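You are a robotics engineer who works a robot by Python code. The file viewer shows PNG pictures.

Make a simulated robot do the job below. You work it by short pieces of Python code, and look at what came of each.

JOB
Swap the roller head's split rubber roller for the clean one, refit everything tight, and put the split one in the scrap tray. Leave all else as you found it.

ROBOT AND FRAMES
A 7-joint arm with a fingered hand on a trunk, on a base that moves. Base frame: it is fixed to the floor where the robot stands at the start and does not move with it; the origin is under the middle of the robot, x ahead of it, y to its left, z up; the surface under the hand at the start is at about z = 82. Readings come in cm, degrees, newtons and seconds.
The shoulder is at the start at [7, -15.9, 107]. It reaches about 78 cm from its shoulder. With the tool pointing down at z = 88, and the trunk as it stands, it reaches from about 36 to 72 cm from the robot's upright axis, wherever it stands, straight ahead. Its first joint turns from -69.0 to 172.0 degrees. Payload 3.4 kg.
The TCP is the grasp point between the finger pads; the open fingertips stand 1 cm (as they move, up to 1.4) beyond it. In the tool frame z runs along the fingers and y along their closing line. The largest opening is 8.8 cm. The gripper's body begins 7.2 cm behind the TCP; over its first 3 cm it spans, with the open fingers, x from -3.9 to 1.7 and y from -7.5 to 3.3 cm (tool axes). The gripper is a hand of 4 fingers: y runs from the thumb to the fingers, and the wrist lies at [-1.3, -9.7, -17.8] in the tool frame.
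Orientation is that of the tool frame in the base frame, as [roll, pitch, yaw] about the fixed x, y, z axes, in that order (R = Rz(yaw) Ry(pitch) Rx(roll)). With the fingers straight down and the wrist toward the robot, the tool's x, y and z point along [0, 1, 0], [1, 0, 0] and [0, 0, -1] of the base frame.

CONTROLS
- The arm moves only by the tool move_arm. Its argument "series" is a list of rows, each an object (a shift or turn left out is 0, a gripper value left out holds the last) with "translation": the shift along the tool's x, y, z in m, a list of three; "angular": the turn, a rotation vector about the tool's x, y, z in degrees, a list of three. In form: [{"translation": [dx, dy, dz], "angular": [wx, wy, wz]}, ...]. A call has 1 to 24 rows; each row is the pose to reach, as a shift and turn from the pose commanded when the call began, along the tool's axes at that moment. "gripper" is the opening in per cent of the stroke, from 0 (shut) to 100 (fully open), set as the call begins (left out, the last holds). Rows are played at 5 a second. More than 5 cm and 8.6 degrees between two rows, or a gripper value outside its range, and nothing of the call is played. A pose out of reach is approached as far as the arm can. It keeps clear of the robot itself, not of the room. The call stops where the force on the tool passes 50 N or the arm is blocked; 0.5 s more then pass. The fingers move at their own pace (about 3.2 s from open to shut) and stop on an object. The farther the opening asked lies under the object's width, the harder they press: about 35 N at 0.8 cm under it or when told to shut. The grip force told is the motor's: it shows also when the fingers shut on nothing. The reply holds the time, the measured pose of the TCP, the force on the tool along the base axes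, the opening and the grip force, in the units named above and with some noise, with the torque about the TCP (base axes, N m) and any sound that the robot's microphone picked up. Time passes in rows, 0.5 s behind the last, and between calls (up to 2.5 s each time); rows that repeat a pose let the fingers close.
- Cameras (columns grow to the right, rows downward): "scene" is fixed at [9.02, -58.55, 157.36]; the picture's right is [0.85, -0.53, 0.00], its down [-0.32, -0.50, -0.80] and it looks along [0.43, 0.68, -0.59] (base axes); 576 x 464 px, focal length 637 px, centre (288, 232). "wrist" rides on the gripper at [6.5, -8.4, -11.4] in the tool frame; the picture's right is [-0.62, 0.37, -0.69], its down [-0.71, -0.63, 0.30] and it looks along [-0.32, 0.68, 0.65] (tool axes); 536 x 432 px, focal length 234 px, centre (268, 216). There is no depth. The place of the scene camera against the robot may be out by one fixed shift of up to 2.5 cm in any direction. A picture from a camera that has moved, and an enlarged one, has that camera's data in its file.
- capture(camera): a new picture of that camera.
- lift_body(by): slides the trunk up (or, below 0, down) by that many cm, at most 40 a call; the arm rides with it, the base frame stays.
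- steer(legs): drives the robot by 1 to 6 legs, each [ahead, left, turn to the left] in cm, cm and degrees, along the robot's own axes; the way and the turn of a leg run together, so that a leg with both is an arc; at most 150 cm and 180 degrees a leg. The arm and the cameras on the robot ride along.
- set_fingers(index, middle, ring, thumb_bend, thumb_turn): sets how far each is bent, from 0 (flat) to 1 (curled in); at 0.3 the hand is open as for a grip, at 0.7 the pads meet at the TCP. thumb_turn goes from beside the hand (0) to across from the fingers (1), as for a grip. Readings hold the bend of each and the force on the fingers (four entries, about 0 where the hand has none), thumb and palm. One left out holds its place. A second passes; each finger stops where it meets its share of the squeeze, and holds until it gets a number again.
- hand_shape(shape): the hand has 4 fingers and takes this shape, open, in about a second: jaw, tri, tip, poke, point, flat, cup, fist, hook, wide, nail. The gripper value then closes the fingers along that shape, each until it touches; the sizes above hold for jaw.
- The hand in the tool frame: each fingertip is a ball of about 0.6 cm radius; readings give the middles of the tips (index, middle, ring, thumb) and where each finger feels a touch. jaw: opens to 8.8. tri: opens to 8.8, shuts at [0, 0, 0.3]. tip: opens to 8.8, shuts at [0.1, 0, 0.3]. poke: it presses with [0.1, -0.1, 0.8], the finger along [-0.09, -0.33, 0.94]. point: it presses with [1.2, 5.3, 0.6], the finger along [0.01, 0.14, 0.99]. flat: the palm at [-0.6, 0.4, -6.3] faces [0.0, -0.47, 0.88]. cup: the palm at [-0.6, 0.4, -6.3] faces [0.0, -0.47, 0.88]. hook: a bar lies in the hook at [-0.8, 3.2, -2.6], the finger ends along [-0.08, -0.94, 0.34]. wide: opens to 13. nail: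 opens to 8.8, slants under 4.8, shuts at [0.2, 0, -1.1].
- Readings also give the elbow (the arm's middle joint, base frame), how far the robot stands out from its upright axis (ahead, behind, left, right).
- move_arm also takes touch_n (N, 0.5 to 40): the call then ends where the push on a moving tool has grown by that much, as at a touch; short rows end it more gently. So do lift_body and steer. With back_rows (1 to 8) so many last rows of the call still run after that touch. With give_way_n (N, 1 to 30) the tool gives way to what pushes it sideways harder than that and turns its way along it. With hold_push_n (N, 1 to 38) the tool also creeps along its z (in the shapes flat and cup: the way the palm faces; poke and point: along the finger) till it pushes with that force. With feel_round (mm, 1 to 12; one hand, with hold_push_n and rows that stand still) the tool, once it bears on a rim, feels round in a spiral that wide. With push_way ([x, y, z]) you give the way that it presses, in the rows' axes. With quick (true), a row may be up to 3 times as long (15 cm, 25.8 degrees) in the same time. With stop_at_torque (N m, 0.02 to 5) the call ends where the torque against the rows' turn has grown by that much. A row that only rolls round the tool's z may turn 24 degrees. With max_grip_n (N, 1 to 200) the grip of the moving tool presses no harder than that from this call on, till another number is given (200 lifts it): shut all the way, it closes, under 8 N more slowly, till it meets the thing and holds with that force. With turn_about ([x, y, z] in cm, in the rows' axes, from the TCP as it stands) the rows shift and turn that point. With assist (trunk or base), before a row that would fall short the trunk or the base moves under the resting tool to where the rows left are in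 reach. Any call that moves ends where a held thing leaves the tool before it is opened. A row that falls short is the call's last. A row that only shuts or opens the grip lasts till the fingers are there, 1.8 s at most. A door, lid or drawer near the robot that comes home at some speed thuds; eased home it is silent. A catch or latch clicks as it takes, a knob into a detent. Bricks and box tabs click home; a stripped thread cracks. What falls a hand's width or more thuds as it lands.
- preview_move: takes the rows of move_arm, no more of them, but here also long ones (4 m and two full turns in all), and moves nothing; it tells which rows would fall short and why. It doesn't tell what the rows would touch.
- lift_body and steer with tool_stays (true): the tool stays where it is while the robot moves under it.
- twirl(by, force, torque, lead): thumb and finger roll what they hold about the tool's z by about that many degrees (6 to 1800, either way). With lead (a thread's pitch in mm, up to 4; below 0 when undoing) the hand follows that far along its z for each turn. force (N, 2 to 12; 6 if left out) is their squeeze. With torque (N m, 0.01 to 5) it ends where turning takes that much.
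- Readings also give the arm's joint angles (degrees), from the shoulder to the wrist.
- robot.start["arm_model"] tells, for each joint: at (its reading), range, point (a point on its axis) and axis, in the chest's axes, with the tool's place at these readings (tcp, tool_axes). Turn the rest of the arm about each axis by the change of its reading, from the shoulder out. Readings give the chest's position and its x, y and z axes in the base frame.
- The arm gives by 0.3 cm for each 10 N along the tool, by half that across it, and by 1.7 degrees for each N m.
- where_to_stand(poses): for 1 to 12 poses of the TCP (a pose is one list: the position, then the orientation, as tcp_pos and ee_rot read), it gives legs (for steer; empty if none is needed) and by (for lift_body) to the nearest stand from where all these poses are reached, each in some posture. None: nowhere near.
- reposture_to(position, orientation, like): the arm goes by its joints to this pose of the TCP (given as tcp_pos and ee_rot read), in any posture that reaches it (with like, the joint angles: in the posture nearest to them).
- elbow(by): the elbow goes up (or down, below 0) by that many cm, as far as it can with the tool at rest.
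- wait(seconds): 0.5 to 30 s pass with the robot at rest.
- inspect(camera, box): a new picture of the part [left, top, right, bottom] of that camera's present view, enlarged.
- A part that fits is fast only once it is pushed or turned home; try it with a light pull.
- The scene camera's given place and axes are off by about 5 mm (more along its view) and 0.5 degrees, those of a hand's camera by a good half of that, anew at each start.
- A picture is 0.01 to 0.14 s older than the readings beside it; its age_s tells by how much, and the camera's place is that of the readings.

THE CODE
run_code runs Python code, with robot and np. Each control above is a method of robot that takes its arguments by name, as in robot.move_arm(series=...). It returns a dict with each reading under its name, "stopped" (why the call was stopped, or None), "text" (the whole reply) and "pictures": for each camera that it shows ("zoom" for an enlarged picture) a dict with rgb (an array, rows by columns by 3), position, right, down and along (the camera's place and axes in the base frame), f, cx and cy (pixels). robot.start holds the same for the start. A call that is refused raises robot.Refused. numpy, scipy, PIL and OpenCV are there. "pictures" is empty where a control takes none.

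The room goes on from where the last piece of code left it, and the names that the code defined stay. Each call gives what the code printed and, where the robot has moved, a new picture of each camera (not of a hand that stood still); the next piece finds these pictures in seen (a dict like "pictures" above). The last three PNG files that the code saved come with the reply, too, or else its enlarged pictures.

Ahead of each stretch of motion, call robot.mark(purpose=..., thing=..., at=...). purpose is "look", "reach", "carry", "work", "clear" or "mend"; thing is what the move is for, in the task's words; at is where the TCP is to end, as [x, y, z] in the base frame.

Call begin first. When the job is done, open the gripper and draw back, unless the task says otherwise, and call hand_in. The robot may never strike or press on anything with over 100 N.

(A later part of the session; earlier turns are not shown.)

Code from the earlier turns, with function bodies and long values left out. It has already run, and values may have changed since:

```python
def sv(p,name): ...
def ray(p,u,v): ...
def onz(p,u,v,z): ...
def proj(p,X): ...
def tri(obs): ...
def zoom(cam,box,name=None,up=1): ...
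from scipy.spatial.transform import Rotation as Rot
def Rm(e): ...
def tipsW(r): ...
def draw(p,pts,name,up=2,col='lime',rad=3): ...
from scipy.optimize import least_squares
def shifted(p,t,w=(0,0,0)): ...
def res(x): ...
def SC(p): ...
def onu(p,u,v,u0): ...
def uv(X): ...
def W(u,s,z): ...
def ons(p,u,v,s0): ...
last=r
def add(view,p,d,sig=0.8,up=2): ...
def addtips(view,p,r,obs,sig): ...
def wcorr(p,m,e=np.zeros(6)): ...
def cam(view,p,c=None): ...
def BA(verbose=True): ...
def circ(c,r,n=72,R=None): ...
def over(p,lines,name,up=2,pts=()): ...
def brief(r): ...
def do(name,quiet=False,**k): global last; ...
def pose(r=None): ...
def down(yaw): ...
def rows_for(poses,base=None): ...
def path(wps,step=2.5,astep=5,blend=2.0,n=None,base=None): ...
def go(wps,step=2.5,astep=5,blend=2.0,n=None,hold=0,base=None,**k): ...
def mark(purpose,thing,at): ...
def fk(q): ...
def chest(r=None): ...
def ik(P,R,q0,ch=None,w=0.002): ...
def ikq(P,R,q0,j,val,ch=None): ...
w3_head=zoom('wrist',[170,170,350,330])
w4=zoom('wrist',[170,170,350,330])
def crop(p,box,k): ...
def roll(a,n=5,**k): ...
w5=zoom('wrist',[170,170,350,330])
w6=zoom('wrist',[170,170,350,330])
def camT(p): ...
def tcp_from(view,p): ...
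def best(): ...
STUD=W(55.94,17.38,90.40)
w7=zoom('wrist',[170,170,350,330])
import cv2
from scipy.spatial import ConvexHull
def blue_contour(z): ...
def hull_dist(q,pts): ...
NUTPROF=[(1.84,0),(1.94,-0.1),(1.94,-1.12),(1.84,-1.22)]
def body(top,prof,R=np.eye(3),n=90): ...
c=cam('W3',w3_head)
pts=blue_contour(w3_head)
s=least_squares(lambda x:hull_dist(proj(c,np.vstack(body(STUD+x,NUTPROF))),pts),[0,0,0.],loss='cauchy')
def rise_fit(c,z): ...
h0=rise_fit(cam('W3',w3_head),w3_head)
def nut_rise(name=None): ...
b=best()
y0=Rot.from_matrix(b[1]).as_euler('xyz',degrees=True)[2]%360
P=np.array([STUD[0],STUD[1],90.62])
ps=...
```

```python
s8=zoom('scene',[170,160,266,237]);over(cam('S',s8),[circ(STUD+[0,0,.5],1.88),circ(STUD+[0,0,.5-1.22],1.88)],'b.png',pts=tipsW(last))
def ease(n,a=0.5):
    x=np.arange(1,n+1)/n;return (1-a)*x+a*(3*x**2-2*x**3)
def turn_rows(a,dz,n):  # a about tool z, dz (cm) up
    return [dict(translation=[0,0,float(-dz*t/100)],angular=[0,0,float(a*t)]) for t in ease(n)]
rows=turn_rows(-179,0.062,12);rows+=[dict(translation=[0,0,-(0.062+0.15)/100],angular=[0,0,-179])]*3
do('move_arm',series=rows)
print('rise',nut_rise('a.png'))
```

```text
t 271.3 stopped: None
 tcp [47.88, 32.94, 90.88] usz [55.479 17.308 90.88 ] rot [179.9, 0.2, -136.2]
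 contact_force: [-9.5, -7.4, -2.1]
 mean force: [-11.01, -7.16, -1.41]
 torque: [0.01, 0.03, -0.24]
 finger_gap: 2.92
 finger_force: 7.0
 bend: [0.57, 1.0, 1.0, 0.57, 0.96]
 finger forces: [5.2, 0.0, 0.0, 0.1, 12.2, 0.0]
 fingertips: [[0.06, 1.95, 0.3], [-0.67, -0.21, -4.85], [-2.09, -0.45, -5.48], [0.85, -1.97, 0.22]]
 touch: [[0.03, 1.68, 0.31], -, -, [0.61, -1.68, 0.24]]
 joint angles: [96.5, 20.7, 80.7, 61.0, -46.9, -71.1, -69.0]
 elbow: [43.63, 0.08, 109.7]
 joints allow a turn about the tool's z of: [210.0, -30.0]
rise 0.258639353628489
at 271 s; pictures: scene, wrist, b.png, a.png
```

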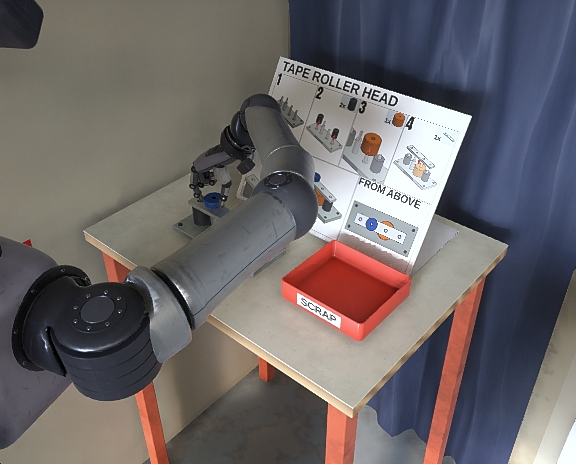

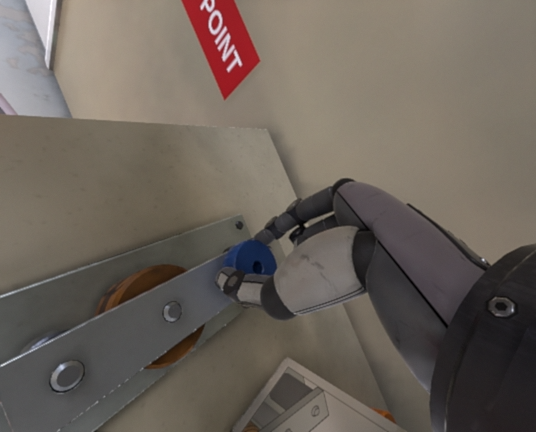

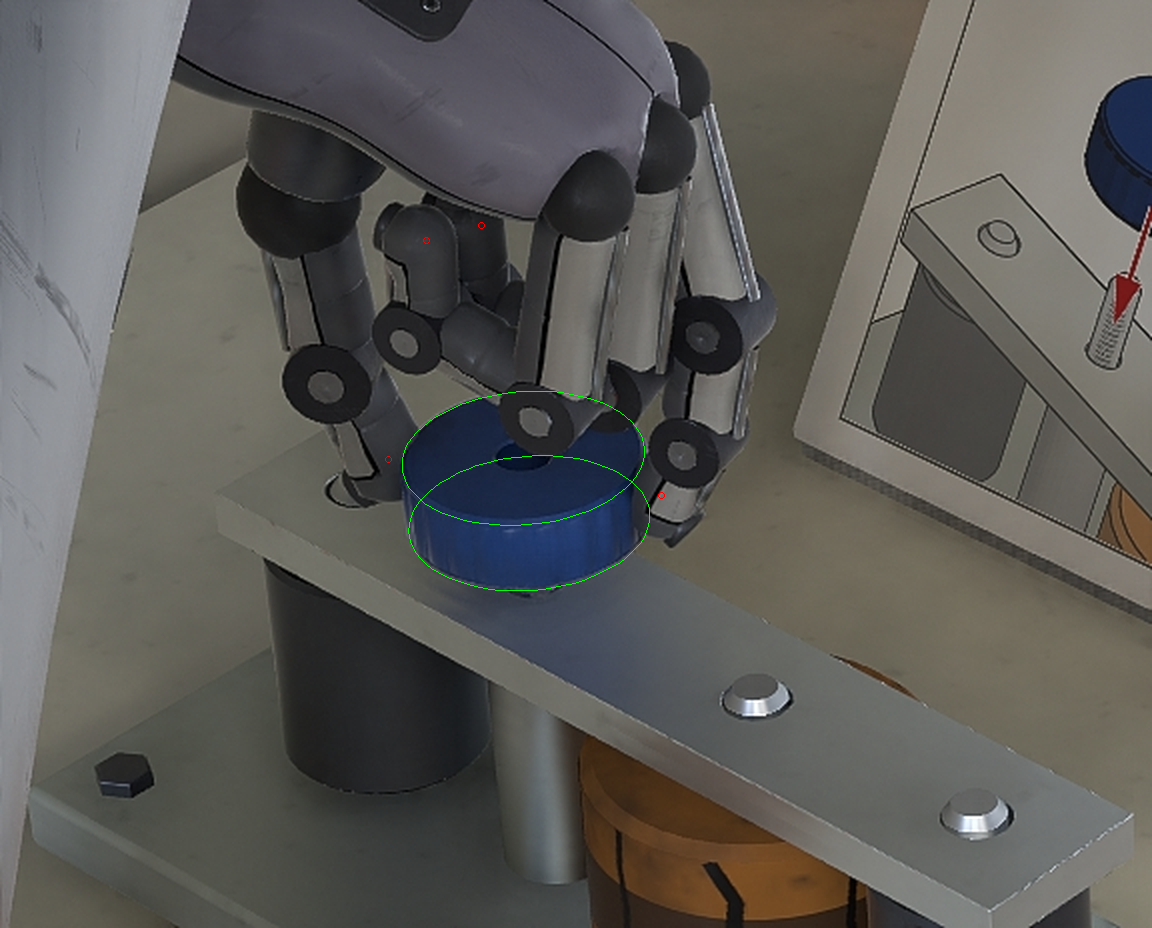

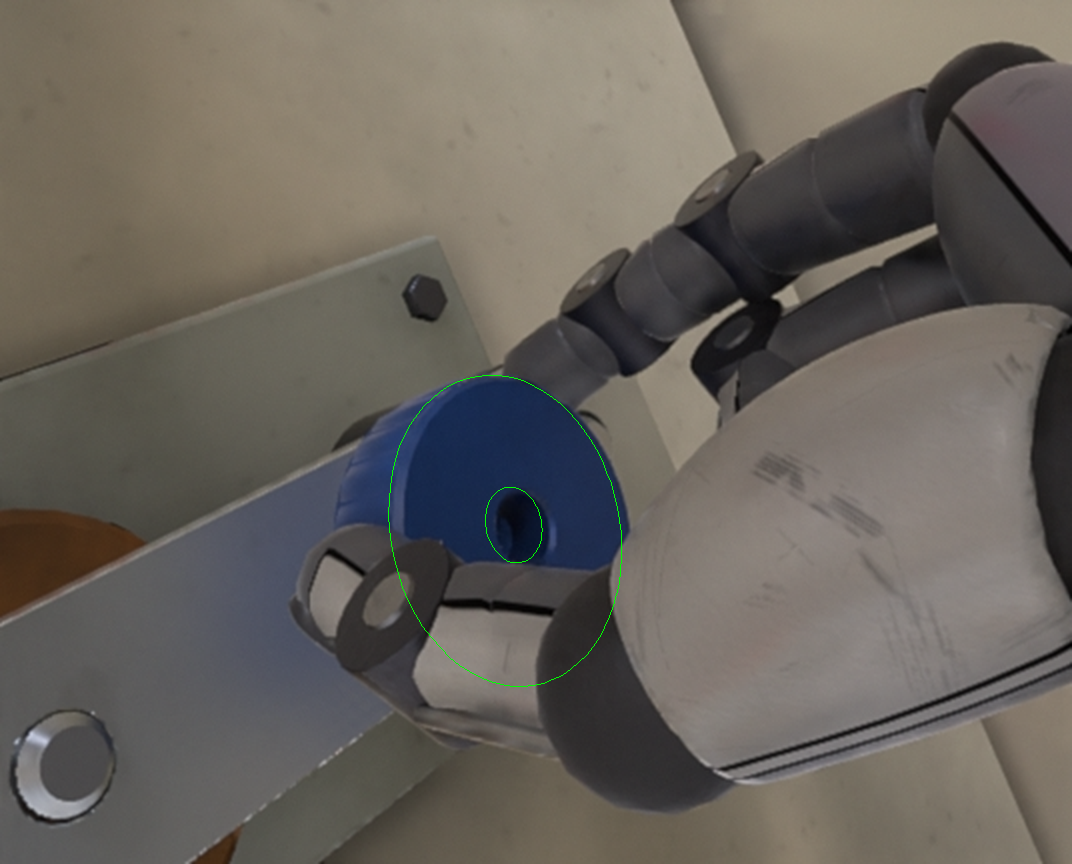

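```python
s9=zoom('scene',[190,178,238,217]);over(cam('S',s9),[circ(STUD+[0,0,.5],1.88)],'a.png')
im=crop(s8,(190,180,340,320),7).point(lambda v:min(255,int(v*1.7)));im.save('b.png')
z=zoom('scene',[340,120,376,150],'c.png',2)
```

```text
at 271 s; pictures: a.png, b.png, c.png
```

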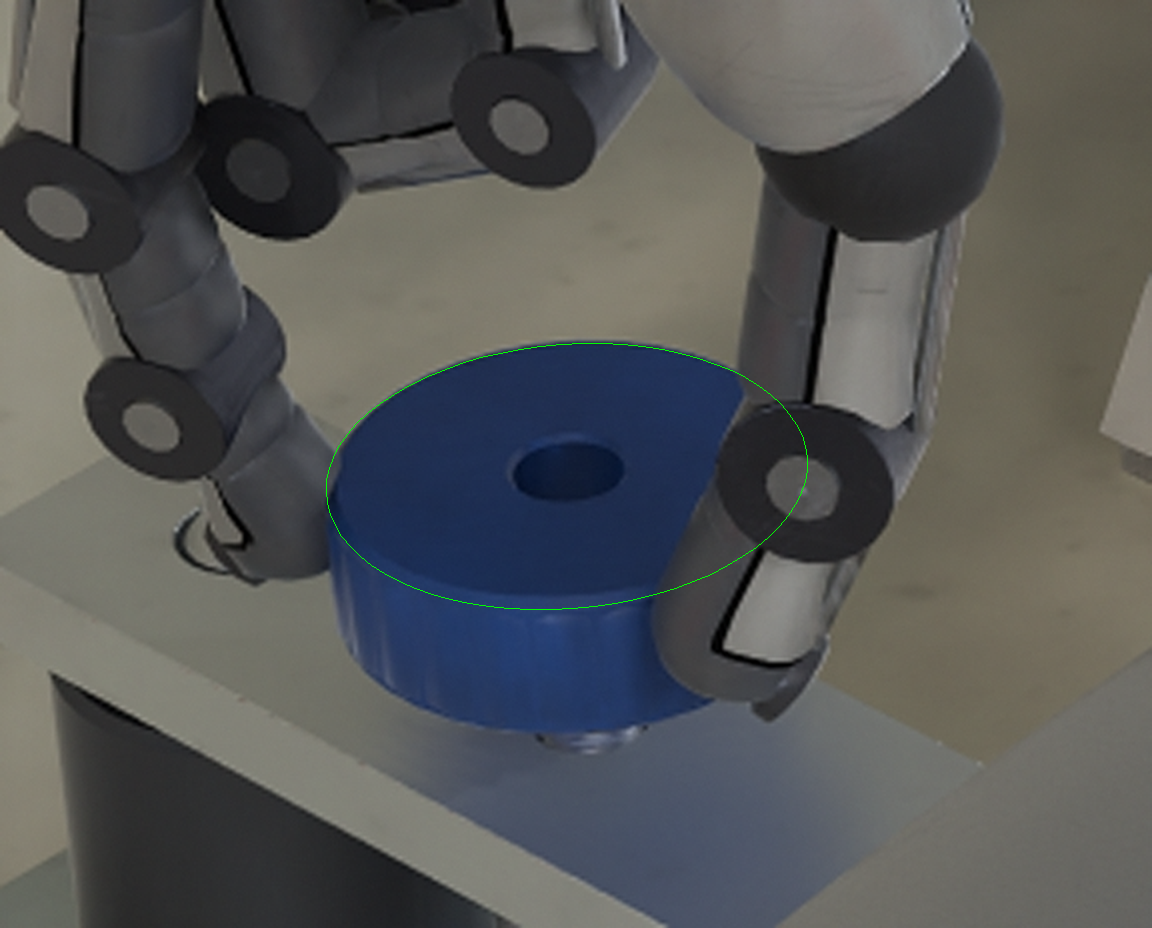

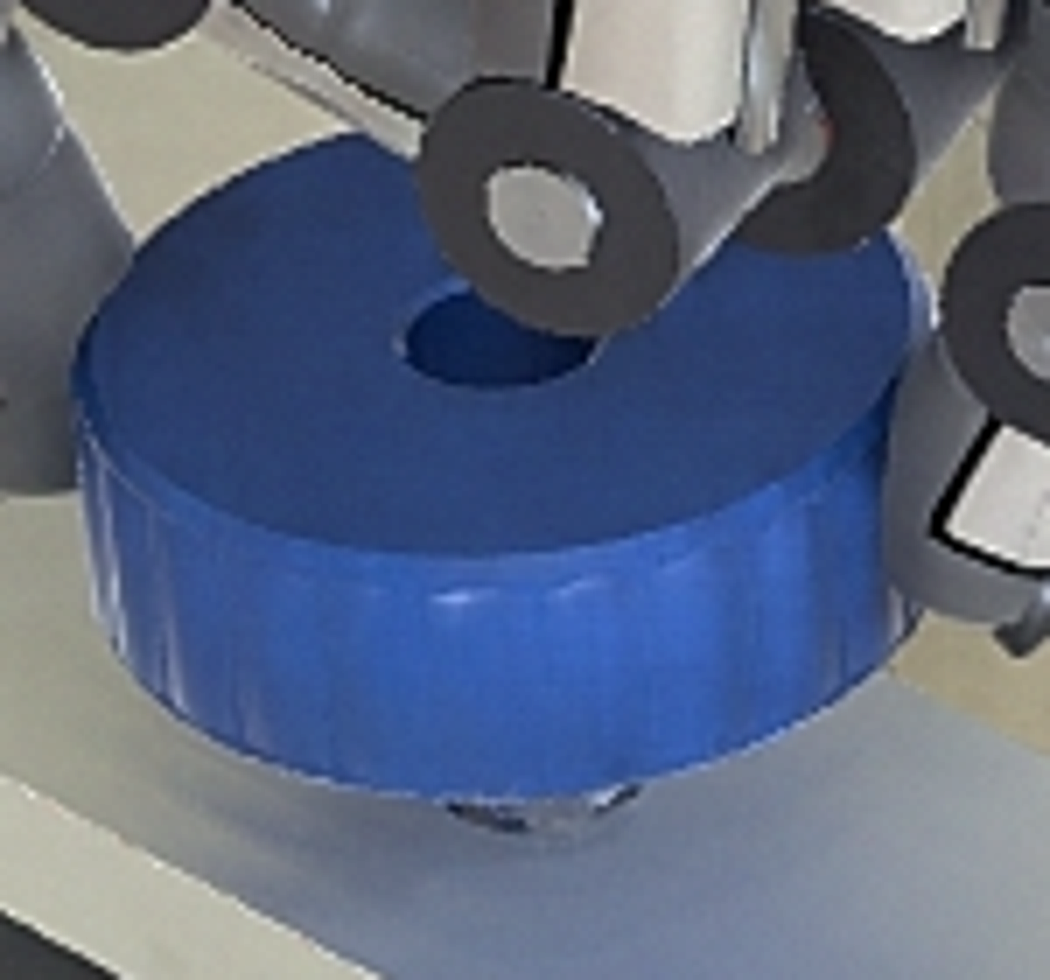

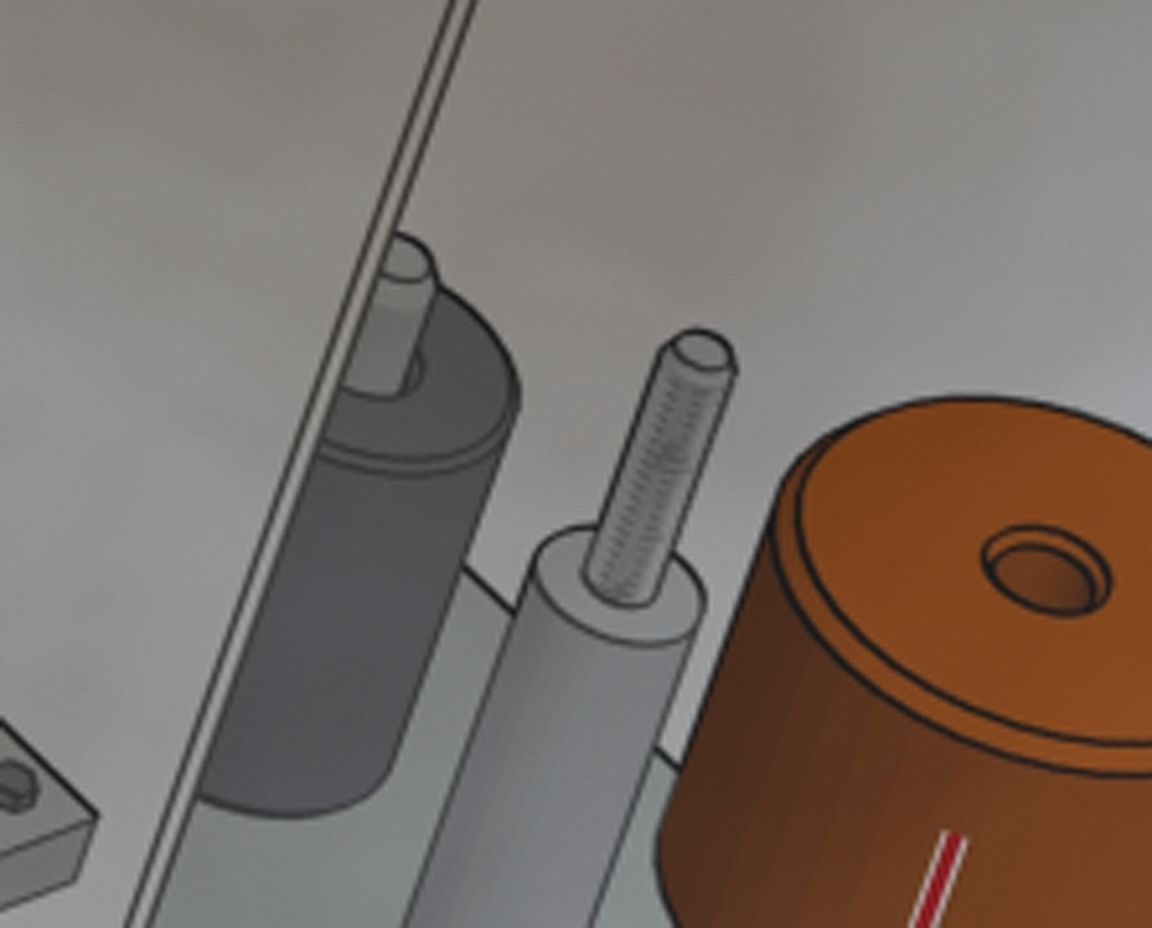

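```python
mark('work','thumb nut of the roller head',[STUD[0],STUD[1],91.0])
rows=[{},{}]+turn_rows(149,-0.15,10)
do('move_arm',series=rows,gripper=57)
s10=zoom('scene',[190,178,238,217]);over(cam('S',s10),[circ(STUD+[0,0,.5],1.88)],'a.png')
do('move_arm',series=[{}]*2,gripper=0,max_grip_n=7)
do('move_arm',series=[dict(translation=[0,0,-d/100]) for d in (.1,.2,.3,.3,.3,.3)])
s11=zoom('scene',[190,178,238,217]);over(cam('S',s11),[circ(STUD+[0,0,.5],1.88)],'b.png')
print('rise',nut_rise('c.png'))
```

```text
t 276.1 stopped: None
 tcp [48.32, 33.24, 90.67] usz [55.988 17.465 90.67 ] rot [180.0, -0.1, 75.2]
 contact_force: [-0.4, -0.6, -0.8]
 torque: [-0.01, 0.02, 0.0]
 finger_gap: 5.1
 finger_force: 0.1
 bend: [0.47, 0.93, 0.95, 0.47, 0.99]
 finger forces: [0.0, 0.1, 0.1, 0.0, 0.1, 0.0]
 fingertips: [[0.04, 3.08, 0.35], [-0.73, -0.24, -4.03], [-2.1, -0.65, -4.7], [0.11, -3.17, 0.28]]
 joint angles: [132.3, -14.1, 31.5, 79.3, -61.0, -61.6, 112.7]
 elbow: [30.68, 10.54, 123.49]
 joints allow a turn about the tool's z of: [30.0, -180.0]
t 278.0 stopped: None
 tcp [48.37, 33.25, 90.63] usz [56.039 17.46  90.63 ] rot [179.9, 0.0, 75.2]
 contact_force: [0.4, -0.1, -0.3]
 mean force: [0.68, -0.14, -0.08]
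 torque: [0.01, -0.02, 0.01]
 finger_gap: 3.17
 finger_force: 7.0
 bend: [0.54, 0.99, 0.99, 0.54, 1.0]
 finger forces: [7.5, 0.0, 0.0, 0.0, 6.2, 0.1]
 fingertips: [[-0.09, 2.12, 0.43], [-0.72, -0.31, -4.69], [-2.05, -0.6, -5.24], [0.05, -2.22, 0.22]]
 touch: [[0.05, 1.98, 0.46], -, -, [-0.14, -1.85, 0.21]]
 joint angles: [132.2, -14.1, 31.4, 79.3, -61.0, -61.5, 112.6]
 elbow: [30.68, 10.54, 123.49]
 joints allow a turn about the tool's z of: [30.0, -180.0]
t 279.5 stopped: None
 tcp [48.33, 33.21, 90.93] usz [55.989 17.433 90.93 ] rot [179.9, 0.0, 75.2]
 contact_force: [0.1, -0.2, -0.2]
 mean force: [1.38, -0.19, -1.02]
 torque: [-0.02, 0.02, 0.0]
 finger_gap: 3.14
 finger_force: 6.4
 bend: [0.55, 1.0, 1.0, 0.55, 1.0]
 finger forces: [7.4, 0.0, 0.0, 0.0, 6.3, 0.1]
 fingertips: [[-0.09, 2.12, 0.43], [-0.74, -0.14, -4.88], [-2.07, -0.42, -5.5], [0.0, -2.4, 0.2]]
 touch: [[-0.01, 1.8, 0.47], -, -, [-0.03, -1.87, 0.21]]
 joint angles: [132.5, -14.0, 31.6, 79.3, -60.8, -61.8, 112.3]
 elbow: [30.93, 10.43, 123.54]
 joints allow a turn about the tool's z of: [30.0, -180.0]
rise 0.6549057542548686
at 280 s; pictures: scene, wrist, a.png, b.png, c.png
```

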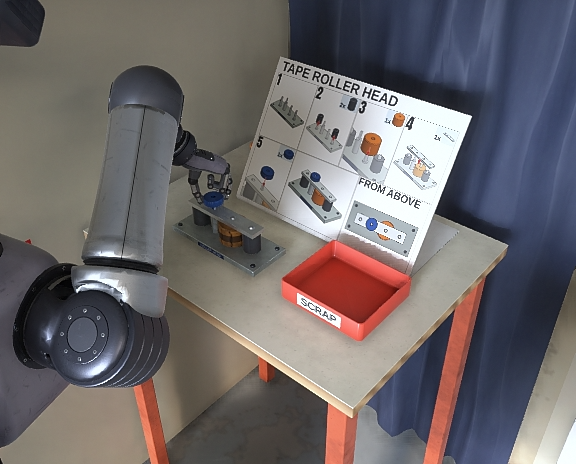

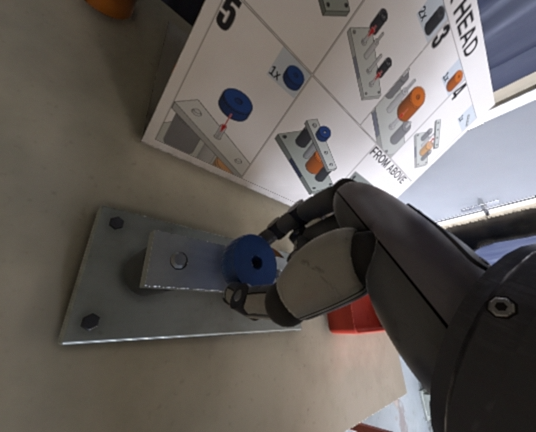

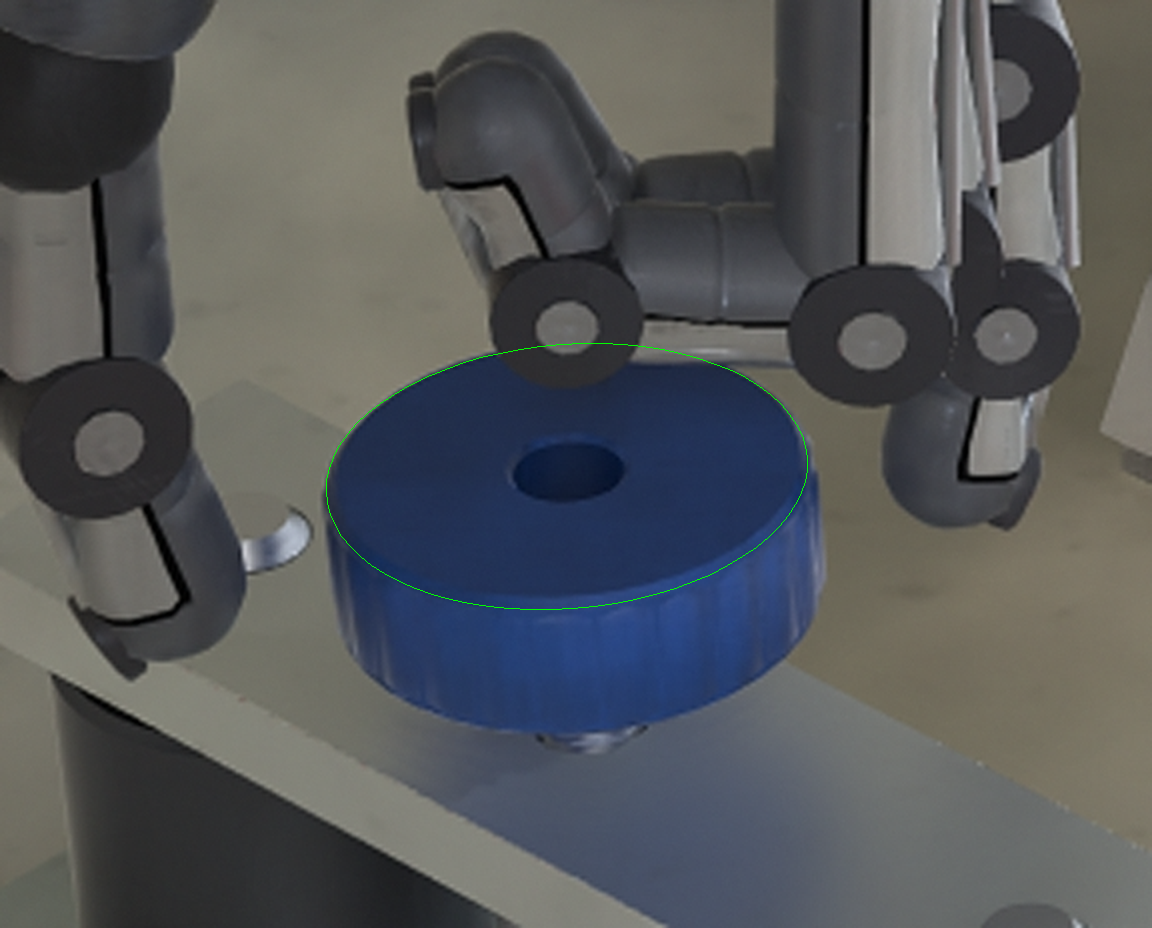

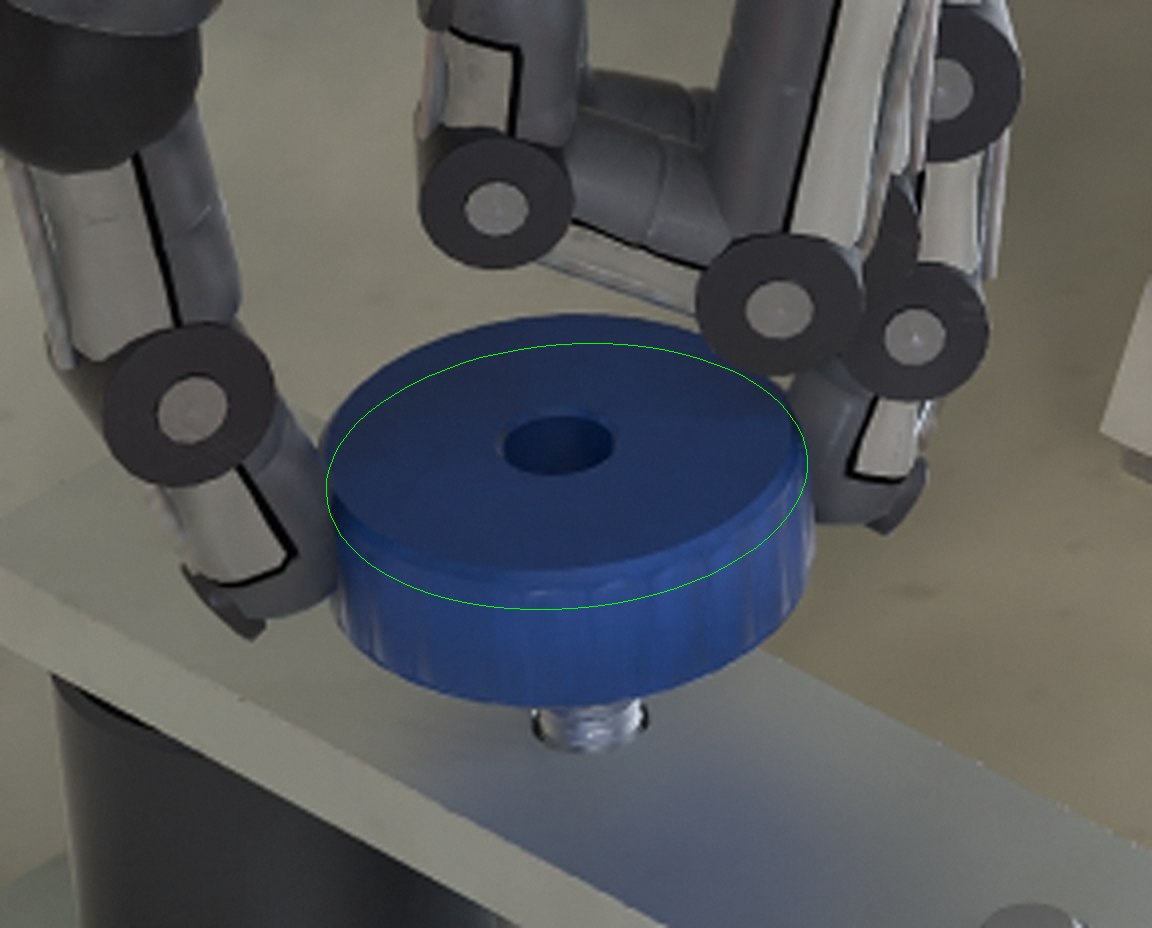

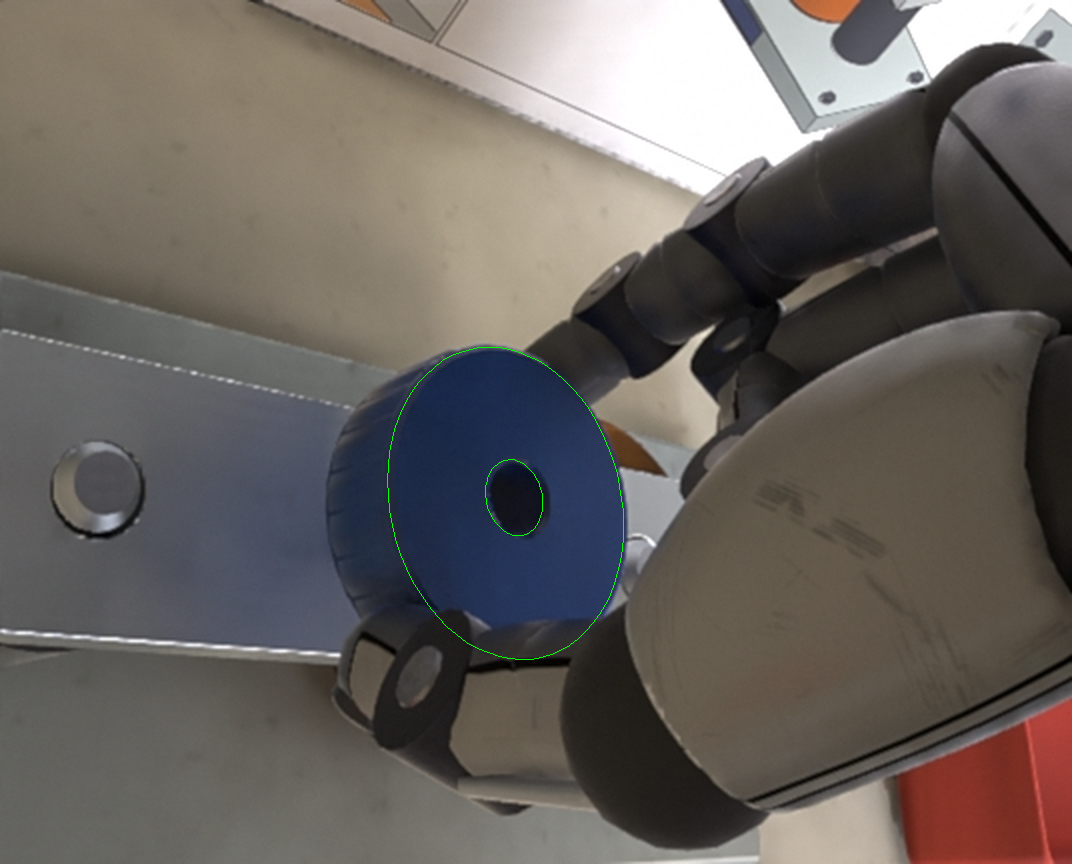

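```python
NL=W(46.3,24.0,83.7)
mark('carry','thumb nut of the roller head',NL)
b=best();print(uv(b[0]))
do('move_arm',series=[dict(translation=[0,0,-d/100]) for d in (.25,.6,1.0,1.5,2.0)],touch_n=5)
s12=zoom('scene',[180,165,250,222],'a.png',2)
if last['stopped'] is None and last['finger_gap']>2.8:
    b=best()
    go([(b[0]+[0,0,.8],b[1]),(W(47.5,23,92.5),down(105)),(NL+[0,0,1.2],down(115))],step=2.2,base=b,blend=3)
    w12=zoom('wrist',[170,170,350,330],'b.png',2)
```

```text
[56.01  17.423 90.901]
t 281.1 stopped: None
 tcp [48.31, 33.3, 92.99] usz [55.997 17.525 92.99 ] rot [179.9, 0.0, 75.2]
 contact_force: [-0.1, 0.0, -0.1]
 torque: [-0.01, 0.0, 0.01]
 finger_gap: 3.13
 finger_force: 6.8
 bend: [0.55, 1.0, 1.0, 0.55, 1.0]
 finger forces: [6.7, 0.0, 0.1, 0.0, 6.8, 0.0]
 fingertips: [[-0.12, 2.07, 0.42], [-0.74, -0.14, -4.88], [-2.07, -0.42, -5.5], [0.0, -2.4, 0.2]]
 touch: [[0.09, 1.83, 0.42], -, -, [-0.05, -2.0, 0.19]]
 joint angles: [134.6, -13.3, 32.5, 78.9, -59.5, -63.4, 110.2]
 elbow: [30.29, 9.69, 124.23]
 joints allow a turn about the tool's z of: [30.0, -180.0]
t 284.5 stopped: None
 tcp [37.01, 36.63, 85.04] usz [46.187 24.048 85.04 ] rot [-179.8, -0.2, 114.8]
 contact_force: [0.1, 0.2, -0.6]
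 torque: [0.03, 0.0, 0.04]
 finger_gap: 3.13
 finger_force: 7.1
 bend: [0.55, 1.0, 1.0, 0.55, 1.0]
 finger forces: [6.8, 0.0, 0.0, 0.0, 6.8, 0.1]
 fingertips: [[-0.12, 2.07, 0.42], [-0.74, -0.14, -4.88], [-2.07, -0.42, -5.5], [0.0, -2.4, 0.2]]
 touch: [[-0.01, 1.81, 0.34], -, -, [-0.16, -2.02, 0.18]]
 joint angles: [130.5, -12.2, 43.4, 99.5, -92.8, -46.6, 116.6]
 elbow: [31.11, 10.25, 123.1]
 joints allow a turn about the tool's z of: [20.0, -160.0]
at 284 s; pictures: scene, wrist, a.png, b.png
```

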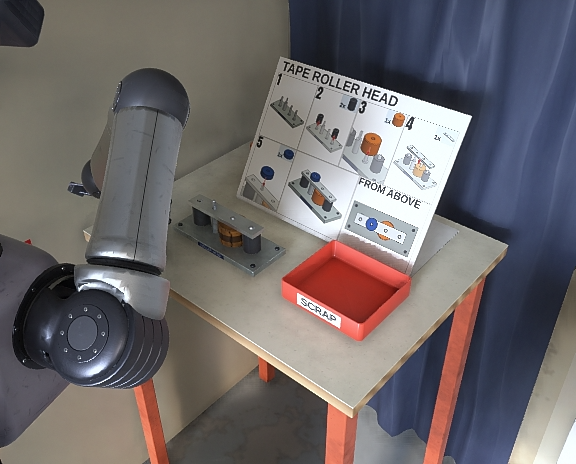

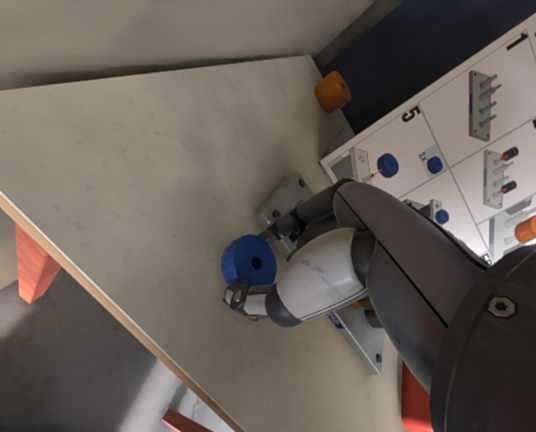

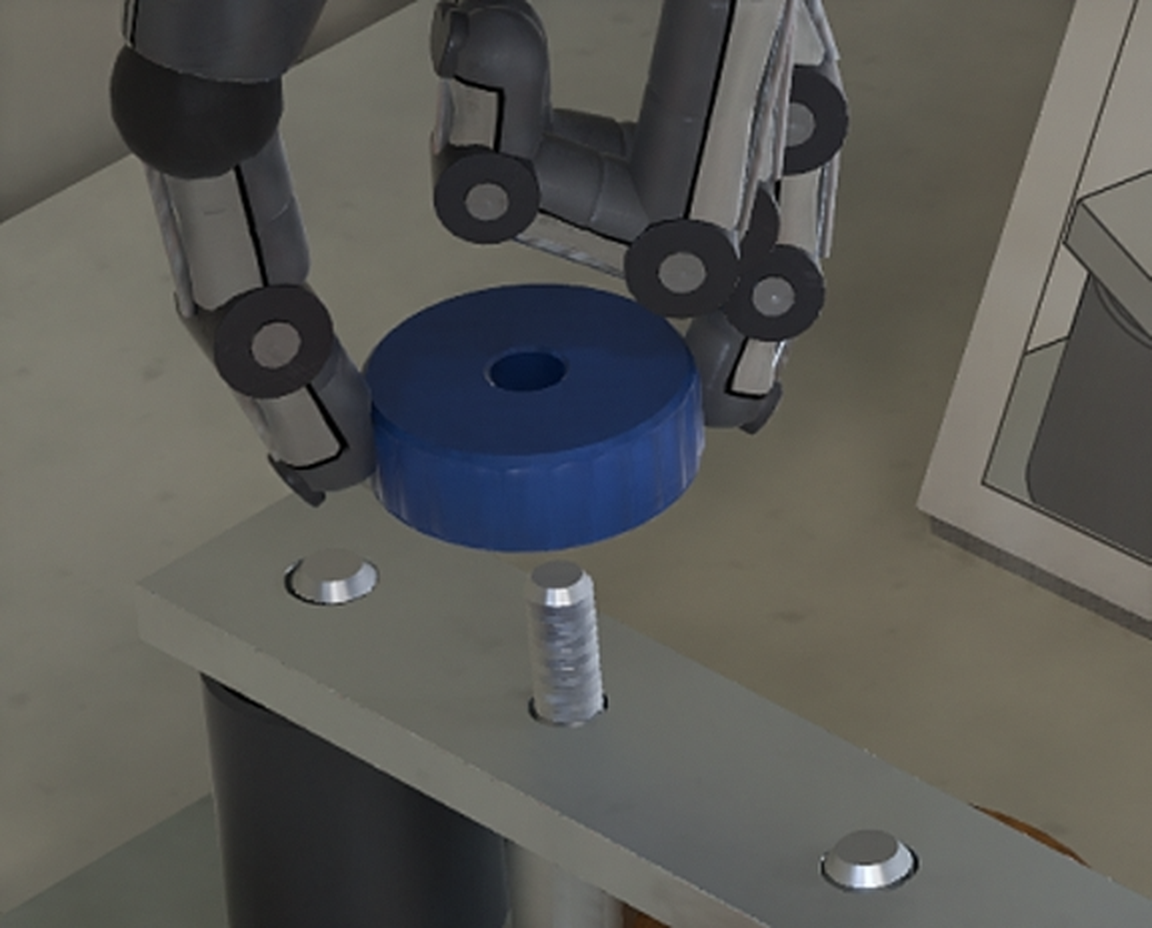

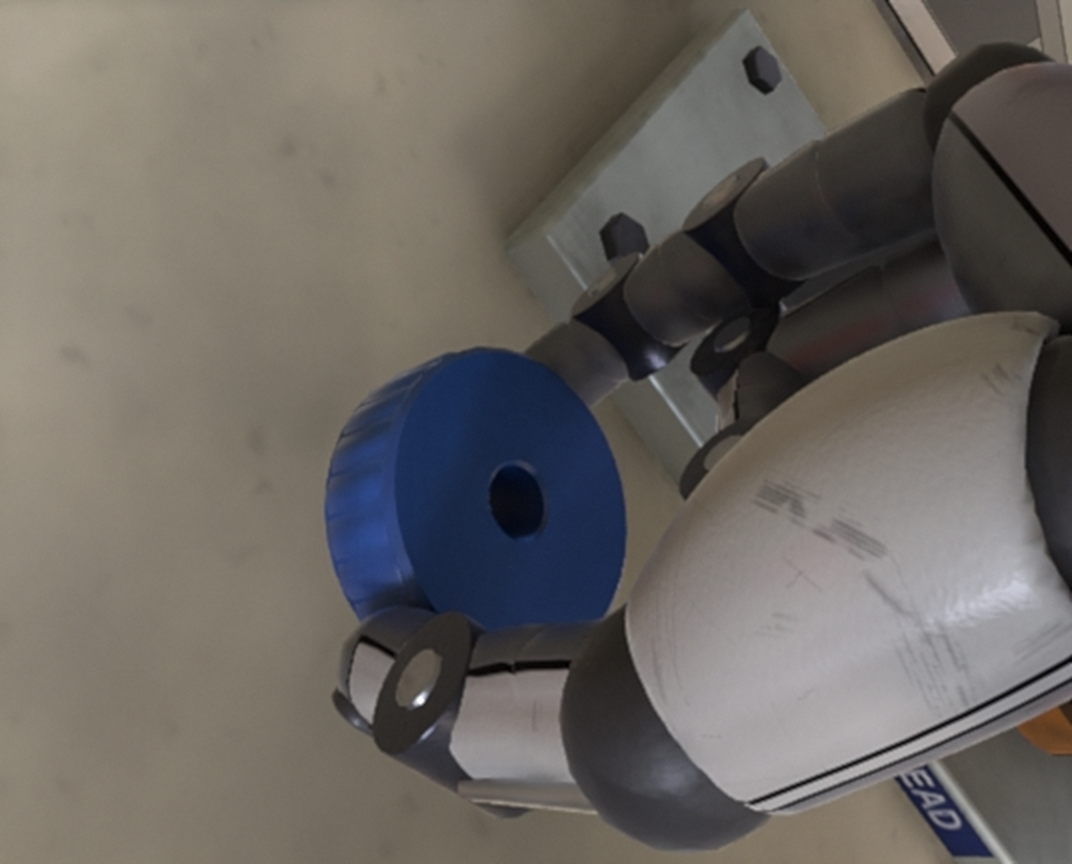

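```python
def dz_rows(ds): return [dict(translation=[0,0,float(d)/100]) for d in ds]
do('move_arm',series=dz_rows([.35,.7,.9,1.0,1.1,1.2,1.3,1.4,1.5,1.6]),touch_n=2)
w13=zoom('wrist',[170,170,350,330],'b.png',1)
```

```text
t 287.1 stopped: stopped in row 10: the force on the tool changed by as much as was asked; the commanded pose now lies on the row's line, as far along as the tool got
 tcp [37.11, 36.69, 83.66] usz [46.3   24.075 83.66 ] rot [-179.8, -0.2, 114.9]
 contact_force: [-0.5, -0.4, 0.3]
 torque: [0.03, -0.02, 0.0]
 finger_gap: 3.13
 finger_force: 6.9
 bend: [0.55, 1.0, 1.0, 0.55, 1.0]
 finger forces: [6.8, 0.0, 0.1, 0.0, 6.9, 0.0]
 fingertips: [[-0.12, 2.07, 0.42], [-0.74, -0.14, -4.88], [-2.07, -0.42, -5.5], [0.0, -2.4, 0.2]]
 touch: [[-0.01, 1.89, 0.43], -, -, [-0.11, -2.0, 0.25]]
 joint angles: [126.8, -11.1, 44.2, 99.0, -96.8, -48.7, 118.1]
 elbow: [32.72, 10.23, 121.73]
 joints allow a turn about the tool's z of: [30.0, -170.0]
 stopped in row 10: the force on the tool changed by as much as was asked; the commanded pose now lies on the row's line, as far along as the tool got
at 287 s; pictures: scene, wrist, b.png
```

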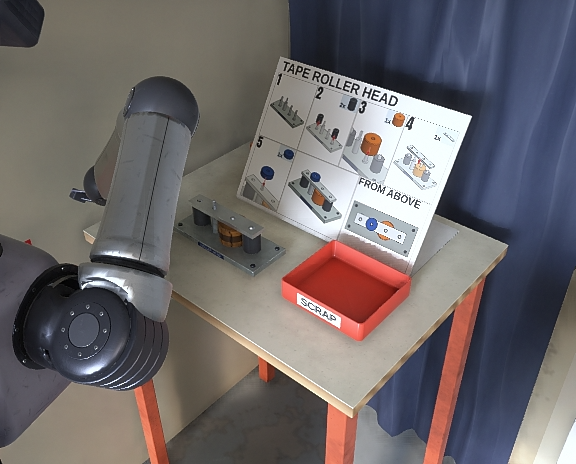

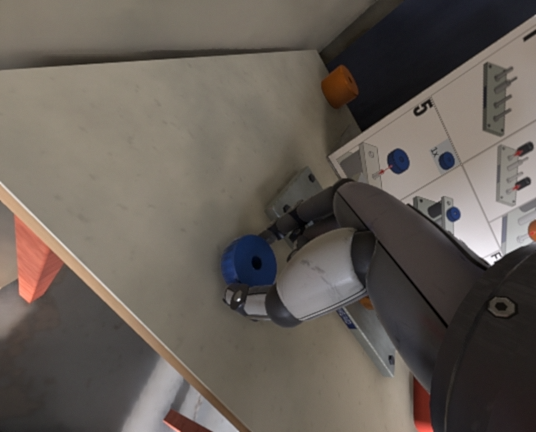

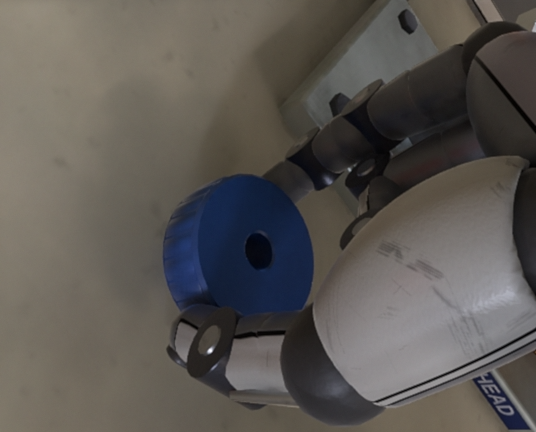

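```python
NLpose=best();print(uv(NLpose[0]))
mark('clear','thumb nut of the roller head',NLpose[0]+[0,0,3])
do('move_arm',series=[{},{}],gripper=60,quiet=True)
w14=zoom('wrist',[170,170,350,330],'a.png',1)
YP=107.38
PC=W(55.975,14.58,88.5)
mark('reach','top plate of the roller head',PC)
b=best()
go([(b[0]+[0,0,8],down(113)),(PC+[0,0,5.5],down(YP))],step=2.5,base=b,blend=4)
do('hand_shape',shape='tri')
s15=zoom('scene',[170,165,290,262],'b.png',2)
```

```text
[46.294 24.003 83.667]
t 291.6 stopped: None
 tcp [49.11, 30.31, 94.06] usz [55.877 14.432 94.06 ] rot [-179.9, 0.0, 107.3]
 contact_force: [0.8, 0.0, 0.1]
 torque: [-0.01, 0.02, -0.01]
 finger_gap: 5.39
 finger_force: 0.1
 bend: [0.45, 0.93, 0.95, 0.46, 1.0]
 finger forces: [0.1, 0.1, 0.0, 0.0, 0.0, 0.1]
 fingertips: [[-0.05, 3.33, 0.36], [-0.81, -0.32, -4.06], [-2.16, -0.55, -4.72], [-0.03, -3.23, 0.22]]
 joint angles: [135.6, 9.8, 42.3, 98.2, -86.4, -52.2, 95.0]
 elbow: [36.28, 0.63, 125.7]
 joints allow a turn about the tool's z of: [100.0, -160.0]
t 292.5 stopped: None
 tcp [49.12, 30.31, 94.08] usz [55.886 14.429 94.08 ] rot [-180.0, 0.0, 107.3]
 contact_force: [0.1, -0.1, -0.1]
 torque: [0.01, 0.01, -0.06]
 finger_gap: 7.88
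 finger_force: 0.1
 bend: [0.31, 0.35, 0.95, 0.35, 0.98]
 finger forces: [0.0, 0.0, 0.0, 0.0, 0.1, 0.0]
 fingertips: [[0.71, 4.85, 0.21], [-0.8, 4.35, 0.38], [-2.16, -0.55, -4.72], [-0.07, -4.94, 0.14]]
 joint angles: [135.7, 9.8, 42.3, 98.2, -86.4, -52.2, 95.0]
 elbow: [36.28, 0.63, 125.7]
at 293 s; pictures: scene, wrist, a.png, b.png
```

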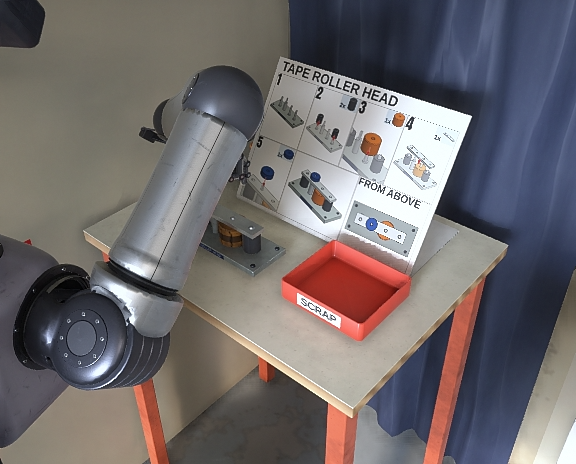

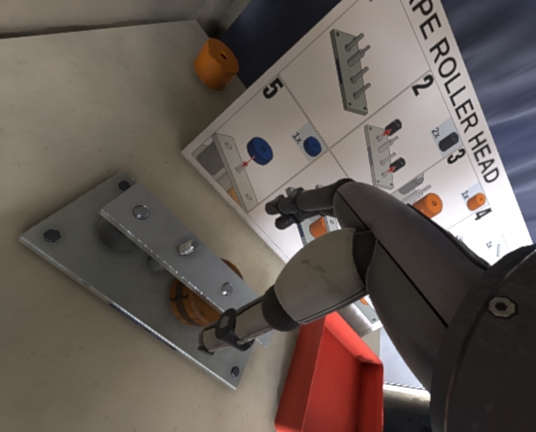

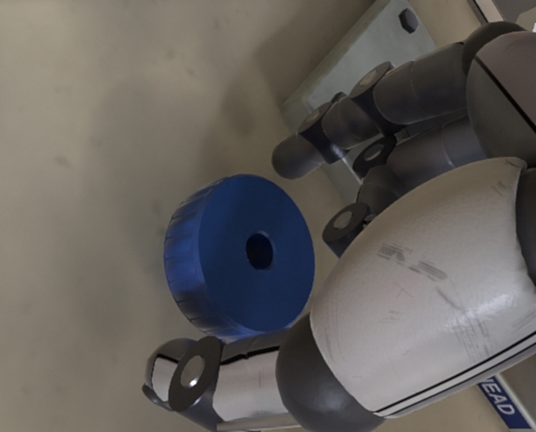

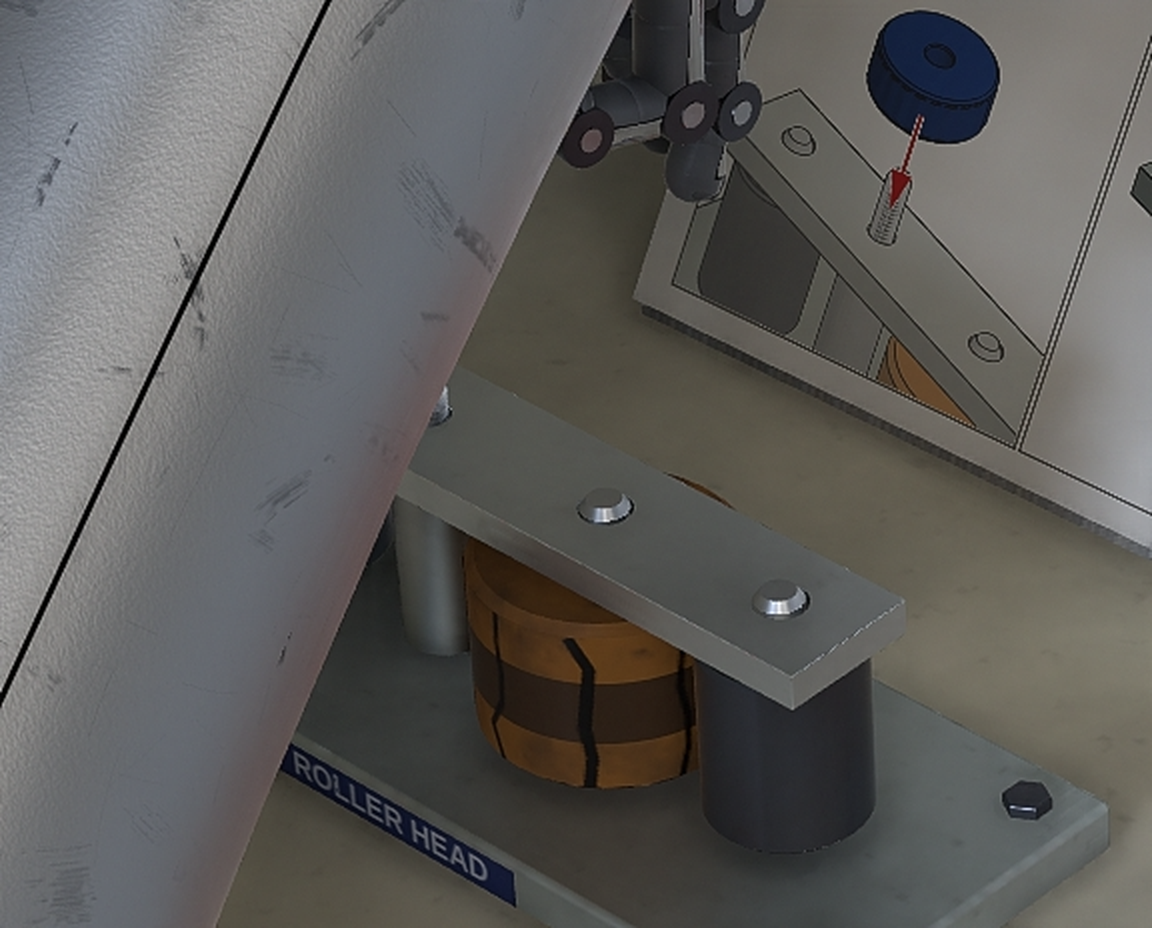

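```python
PC=W(55.975,14.6,88.55)
b=best();print(uv(b[0]))
go([(PC,down(YP))],step=1.2,base=b,gripper=55)
PLATE=[W(54.37,23.065,88.545),W(57.55,23.07,88.545),W(57.595,6.11,88.545),W(54.42,6.10,88.545),W(54.37,23.065,88.545)]
PINS=[W(55.945,21.393,88.55),W(55.94,17.38,88.55),W(55.96,12.495,88.55),W(55.987,7.861,88.55)]
HB=[100,150,400,400]
w16=zoom('wrist',HB);over(cam('x',w16),[np.array(PLATE)]+[circ(p,.53) for p in PINS],'a.png',pts=tipsW(last))
s16=zoom('scene',[180,180,276,257]);over(cam('S',s16),[],'b.png',pts=tipsW(last))
print(uv(best()[0]))
```

```text
[55.906 14.562 94.046]
t 296.8 stopped: None
 tcp [49.18, 30.54, 88.52] usz [56.012 14.631 88.52 ] rot [-179.9, 0.0, 107.3]
 contact_force: [0.0, -0.5, 0.9]
 torque: [0.01, 0.01, 0.0]
 finger_gap: 4.75
 finger_force: 0.1
 bend: [0.48, 0.48, 0.95, 0.49, 1.0]
 finger forces: [0.0, 0.1, 0.0, 0.1, 0.0, 0.1]
 fingertips: [[0.7, 3.14, 0.3], [-0.83, 3.02, 0.26], [-2.12, -0.53, -4.66], [-0.12, -3.07, 0.36]]
 joint angles: [130.8, 6.0, 37.8, 98.7, -93.0, -47.1, 103.6]
 elbow: [36.69, 2.91, 123.56]
 joints allow a turn about the tool's z of: [110.0, -50.0]
[56.057 14.627 88.466]
at 297 s; pictures: scene, wrist, a.png, b.png
```

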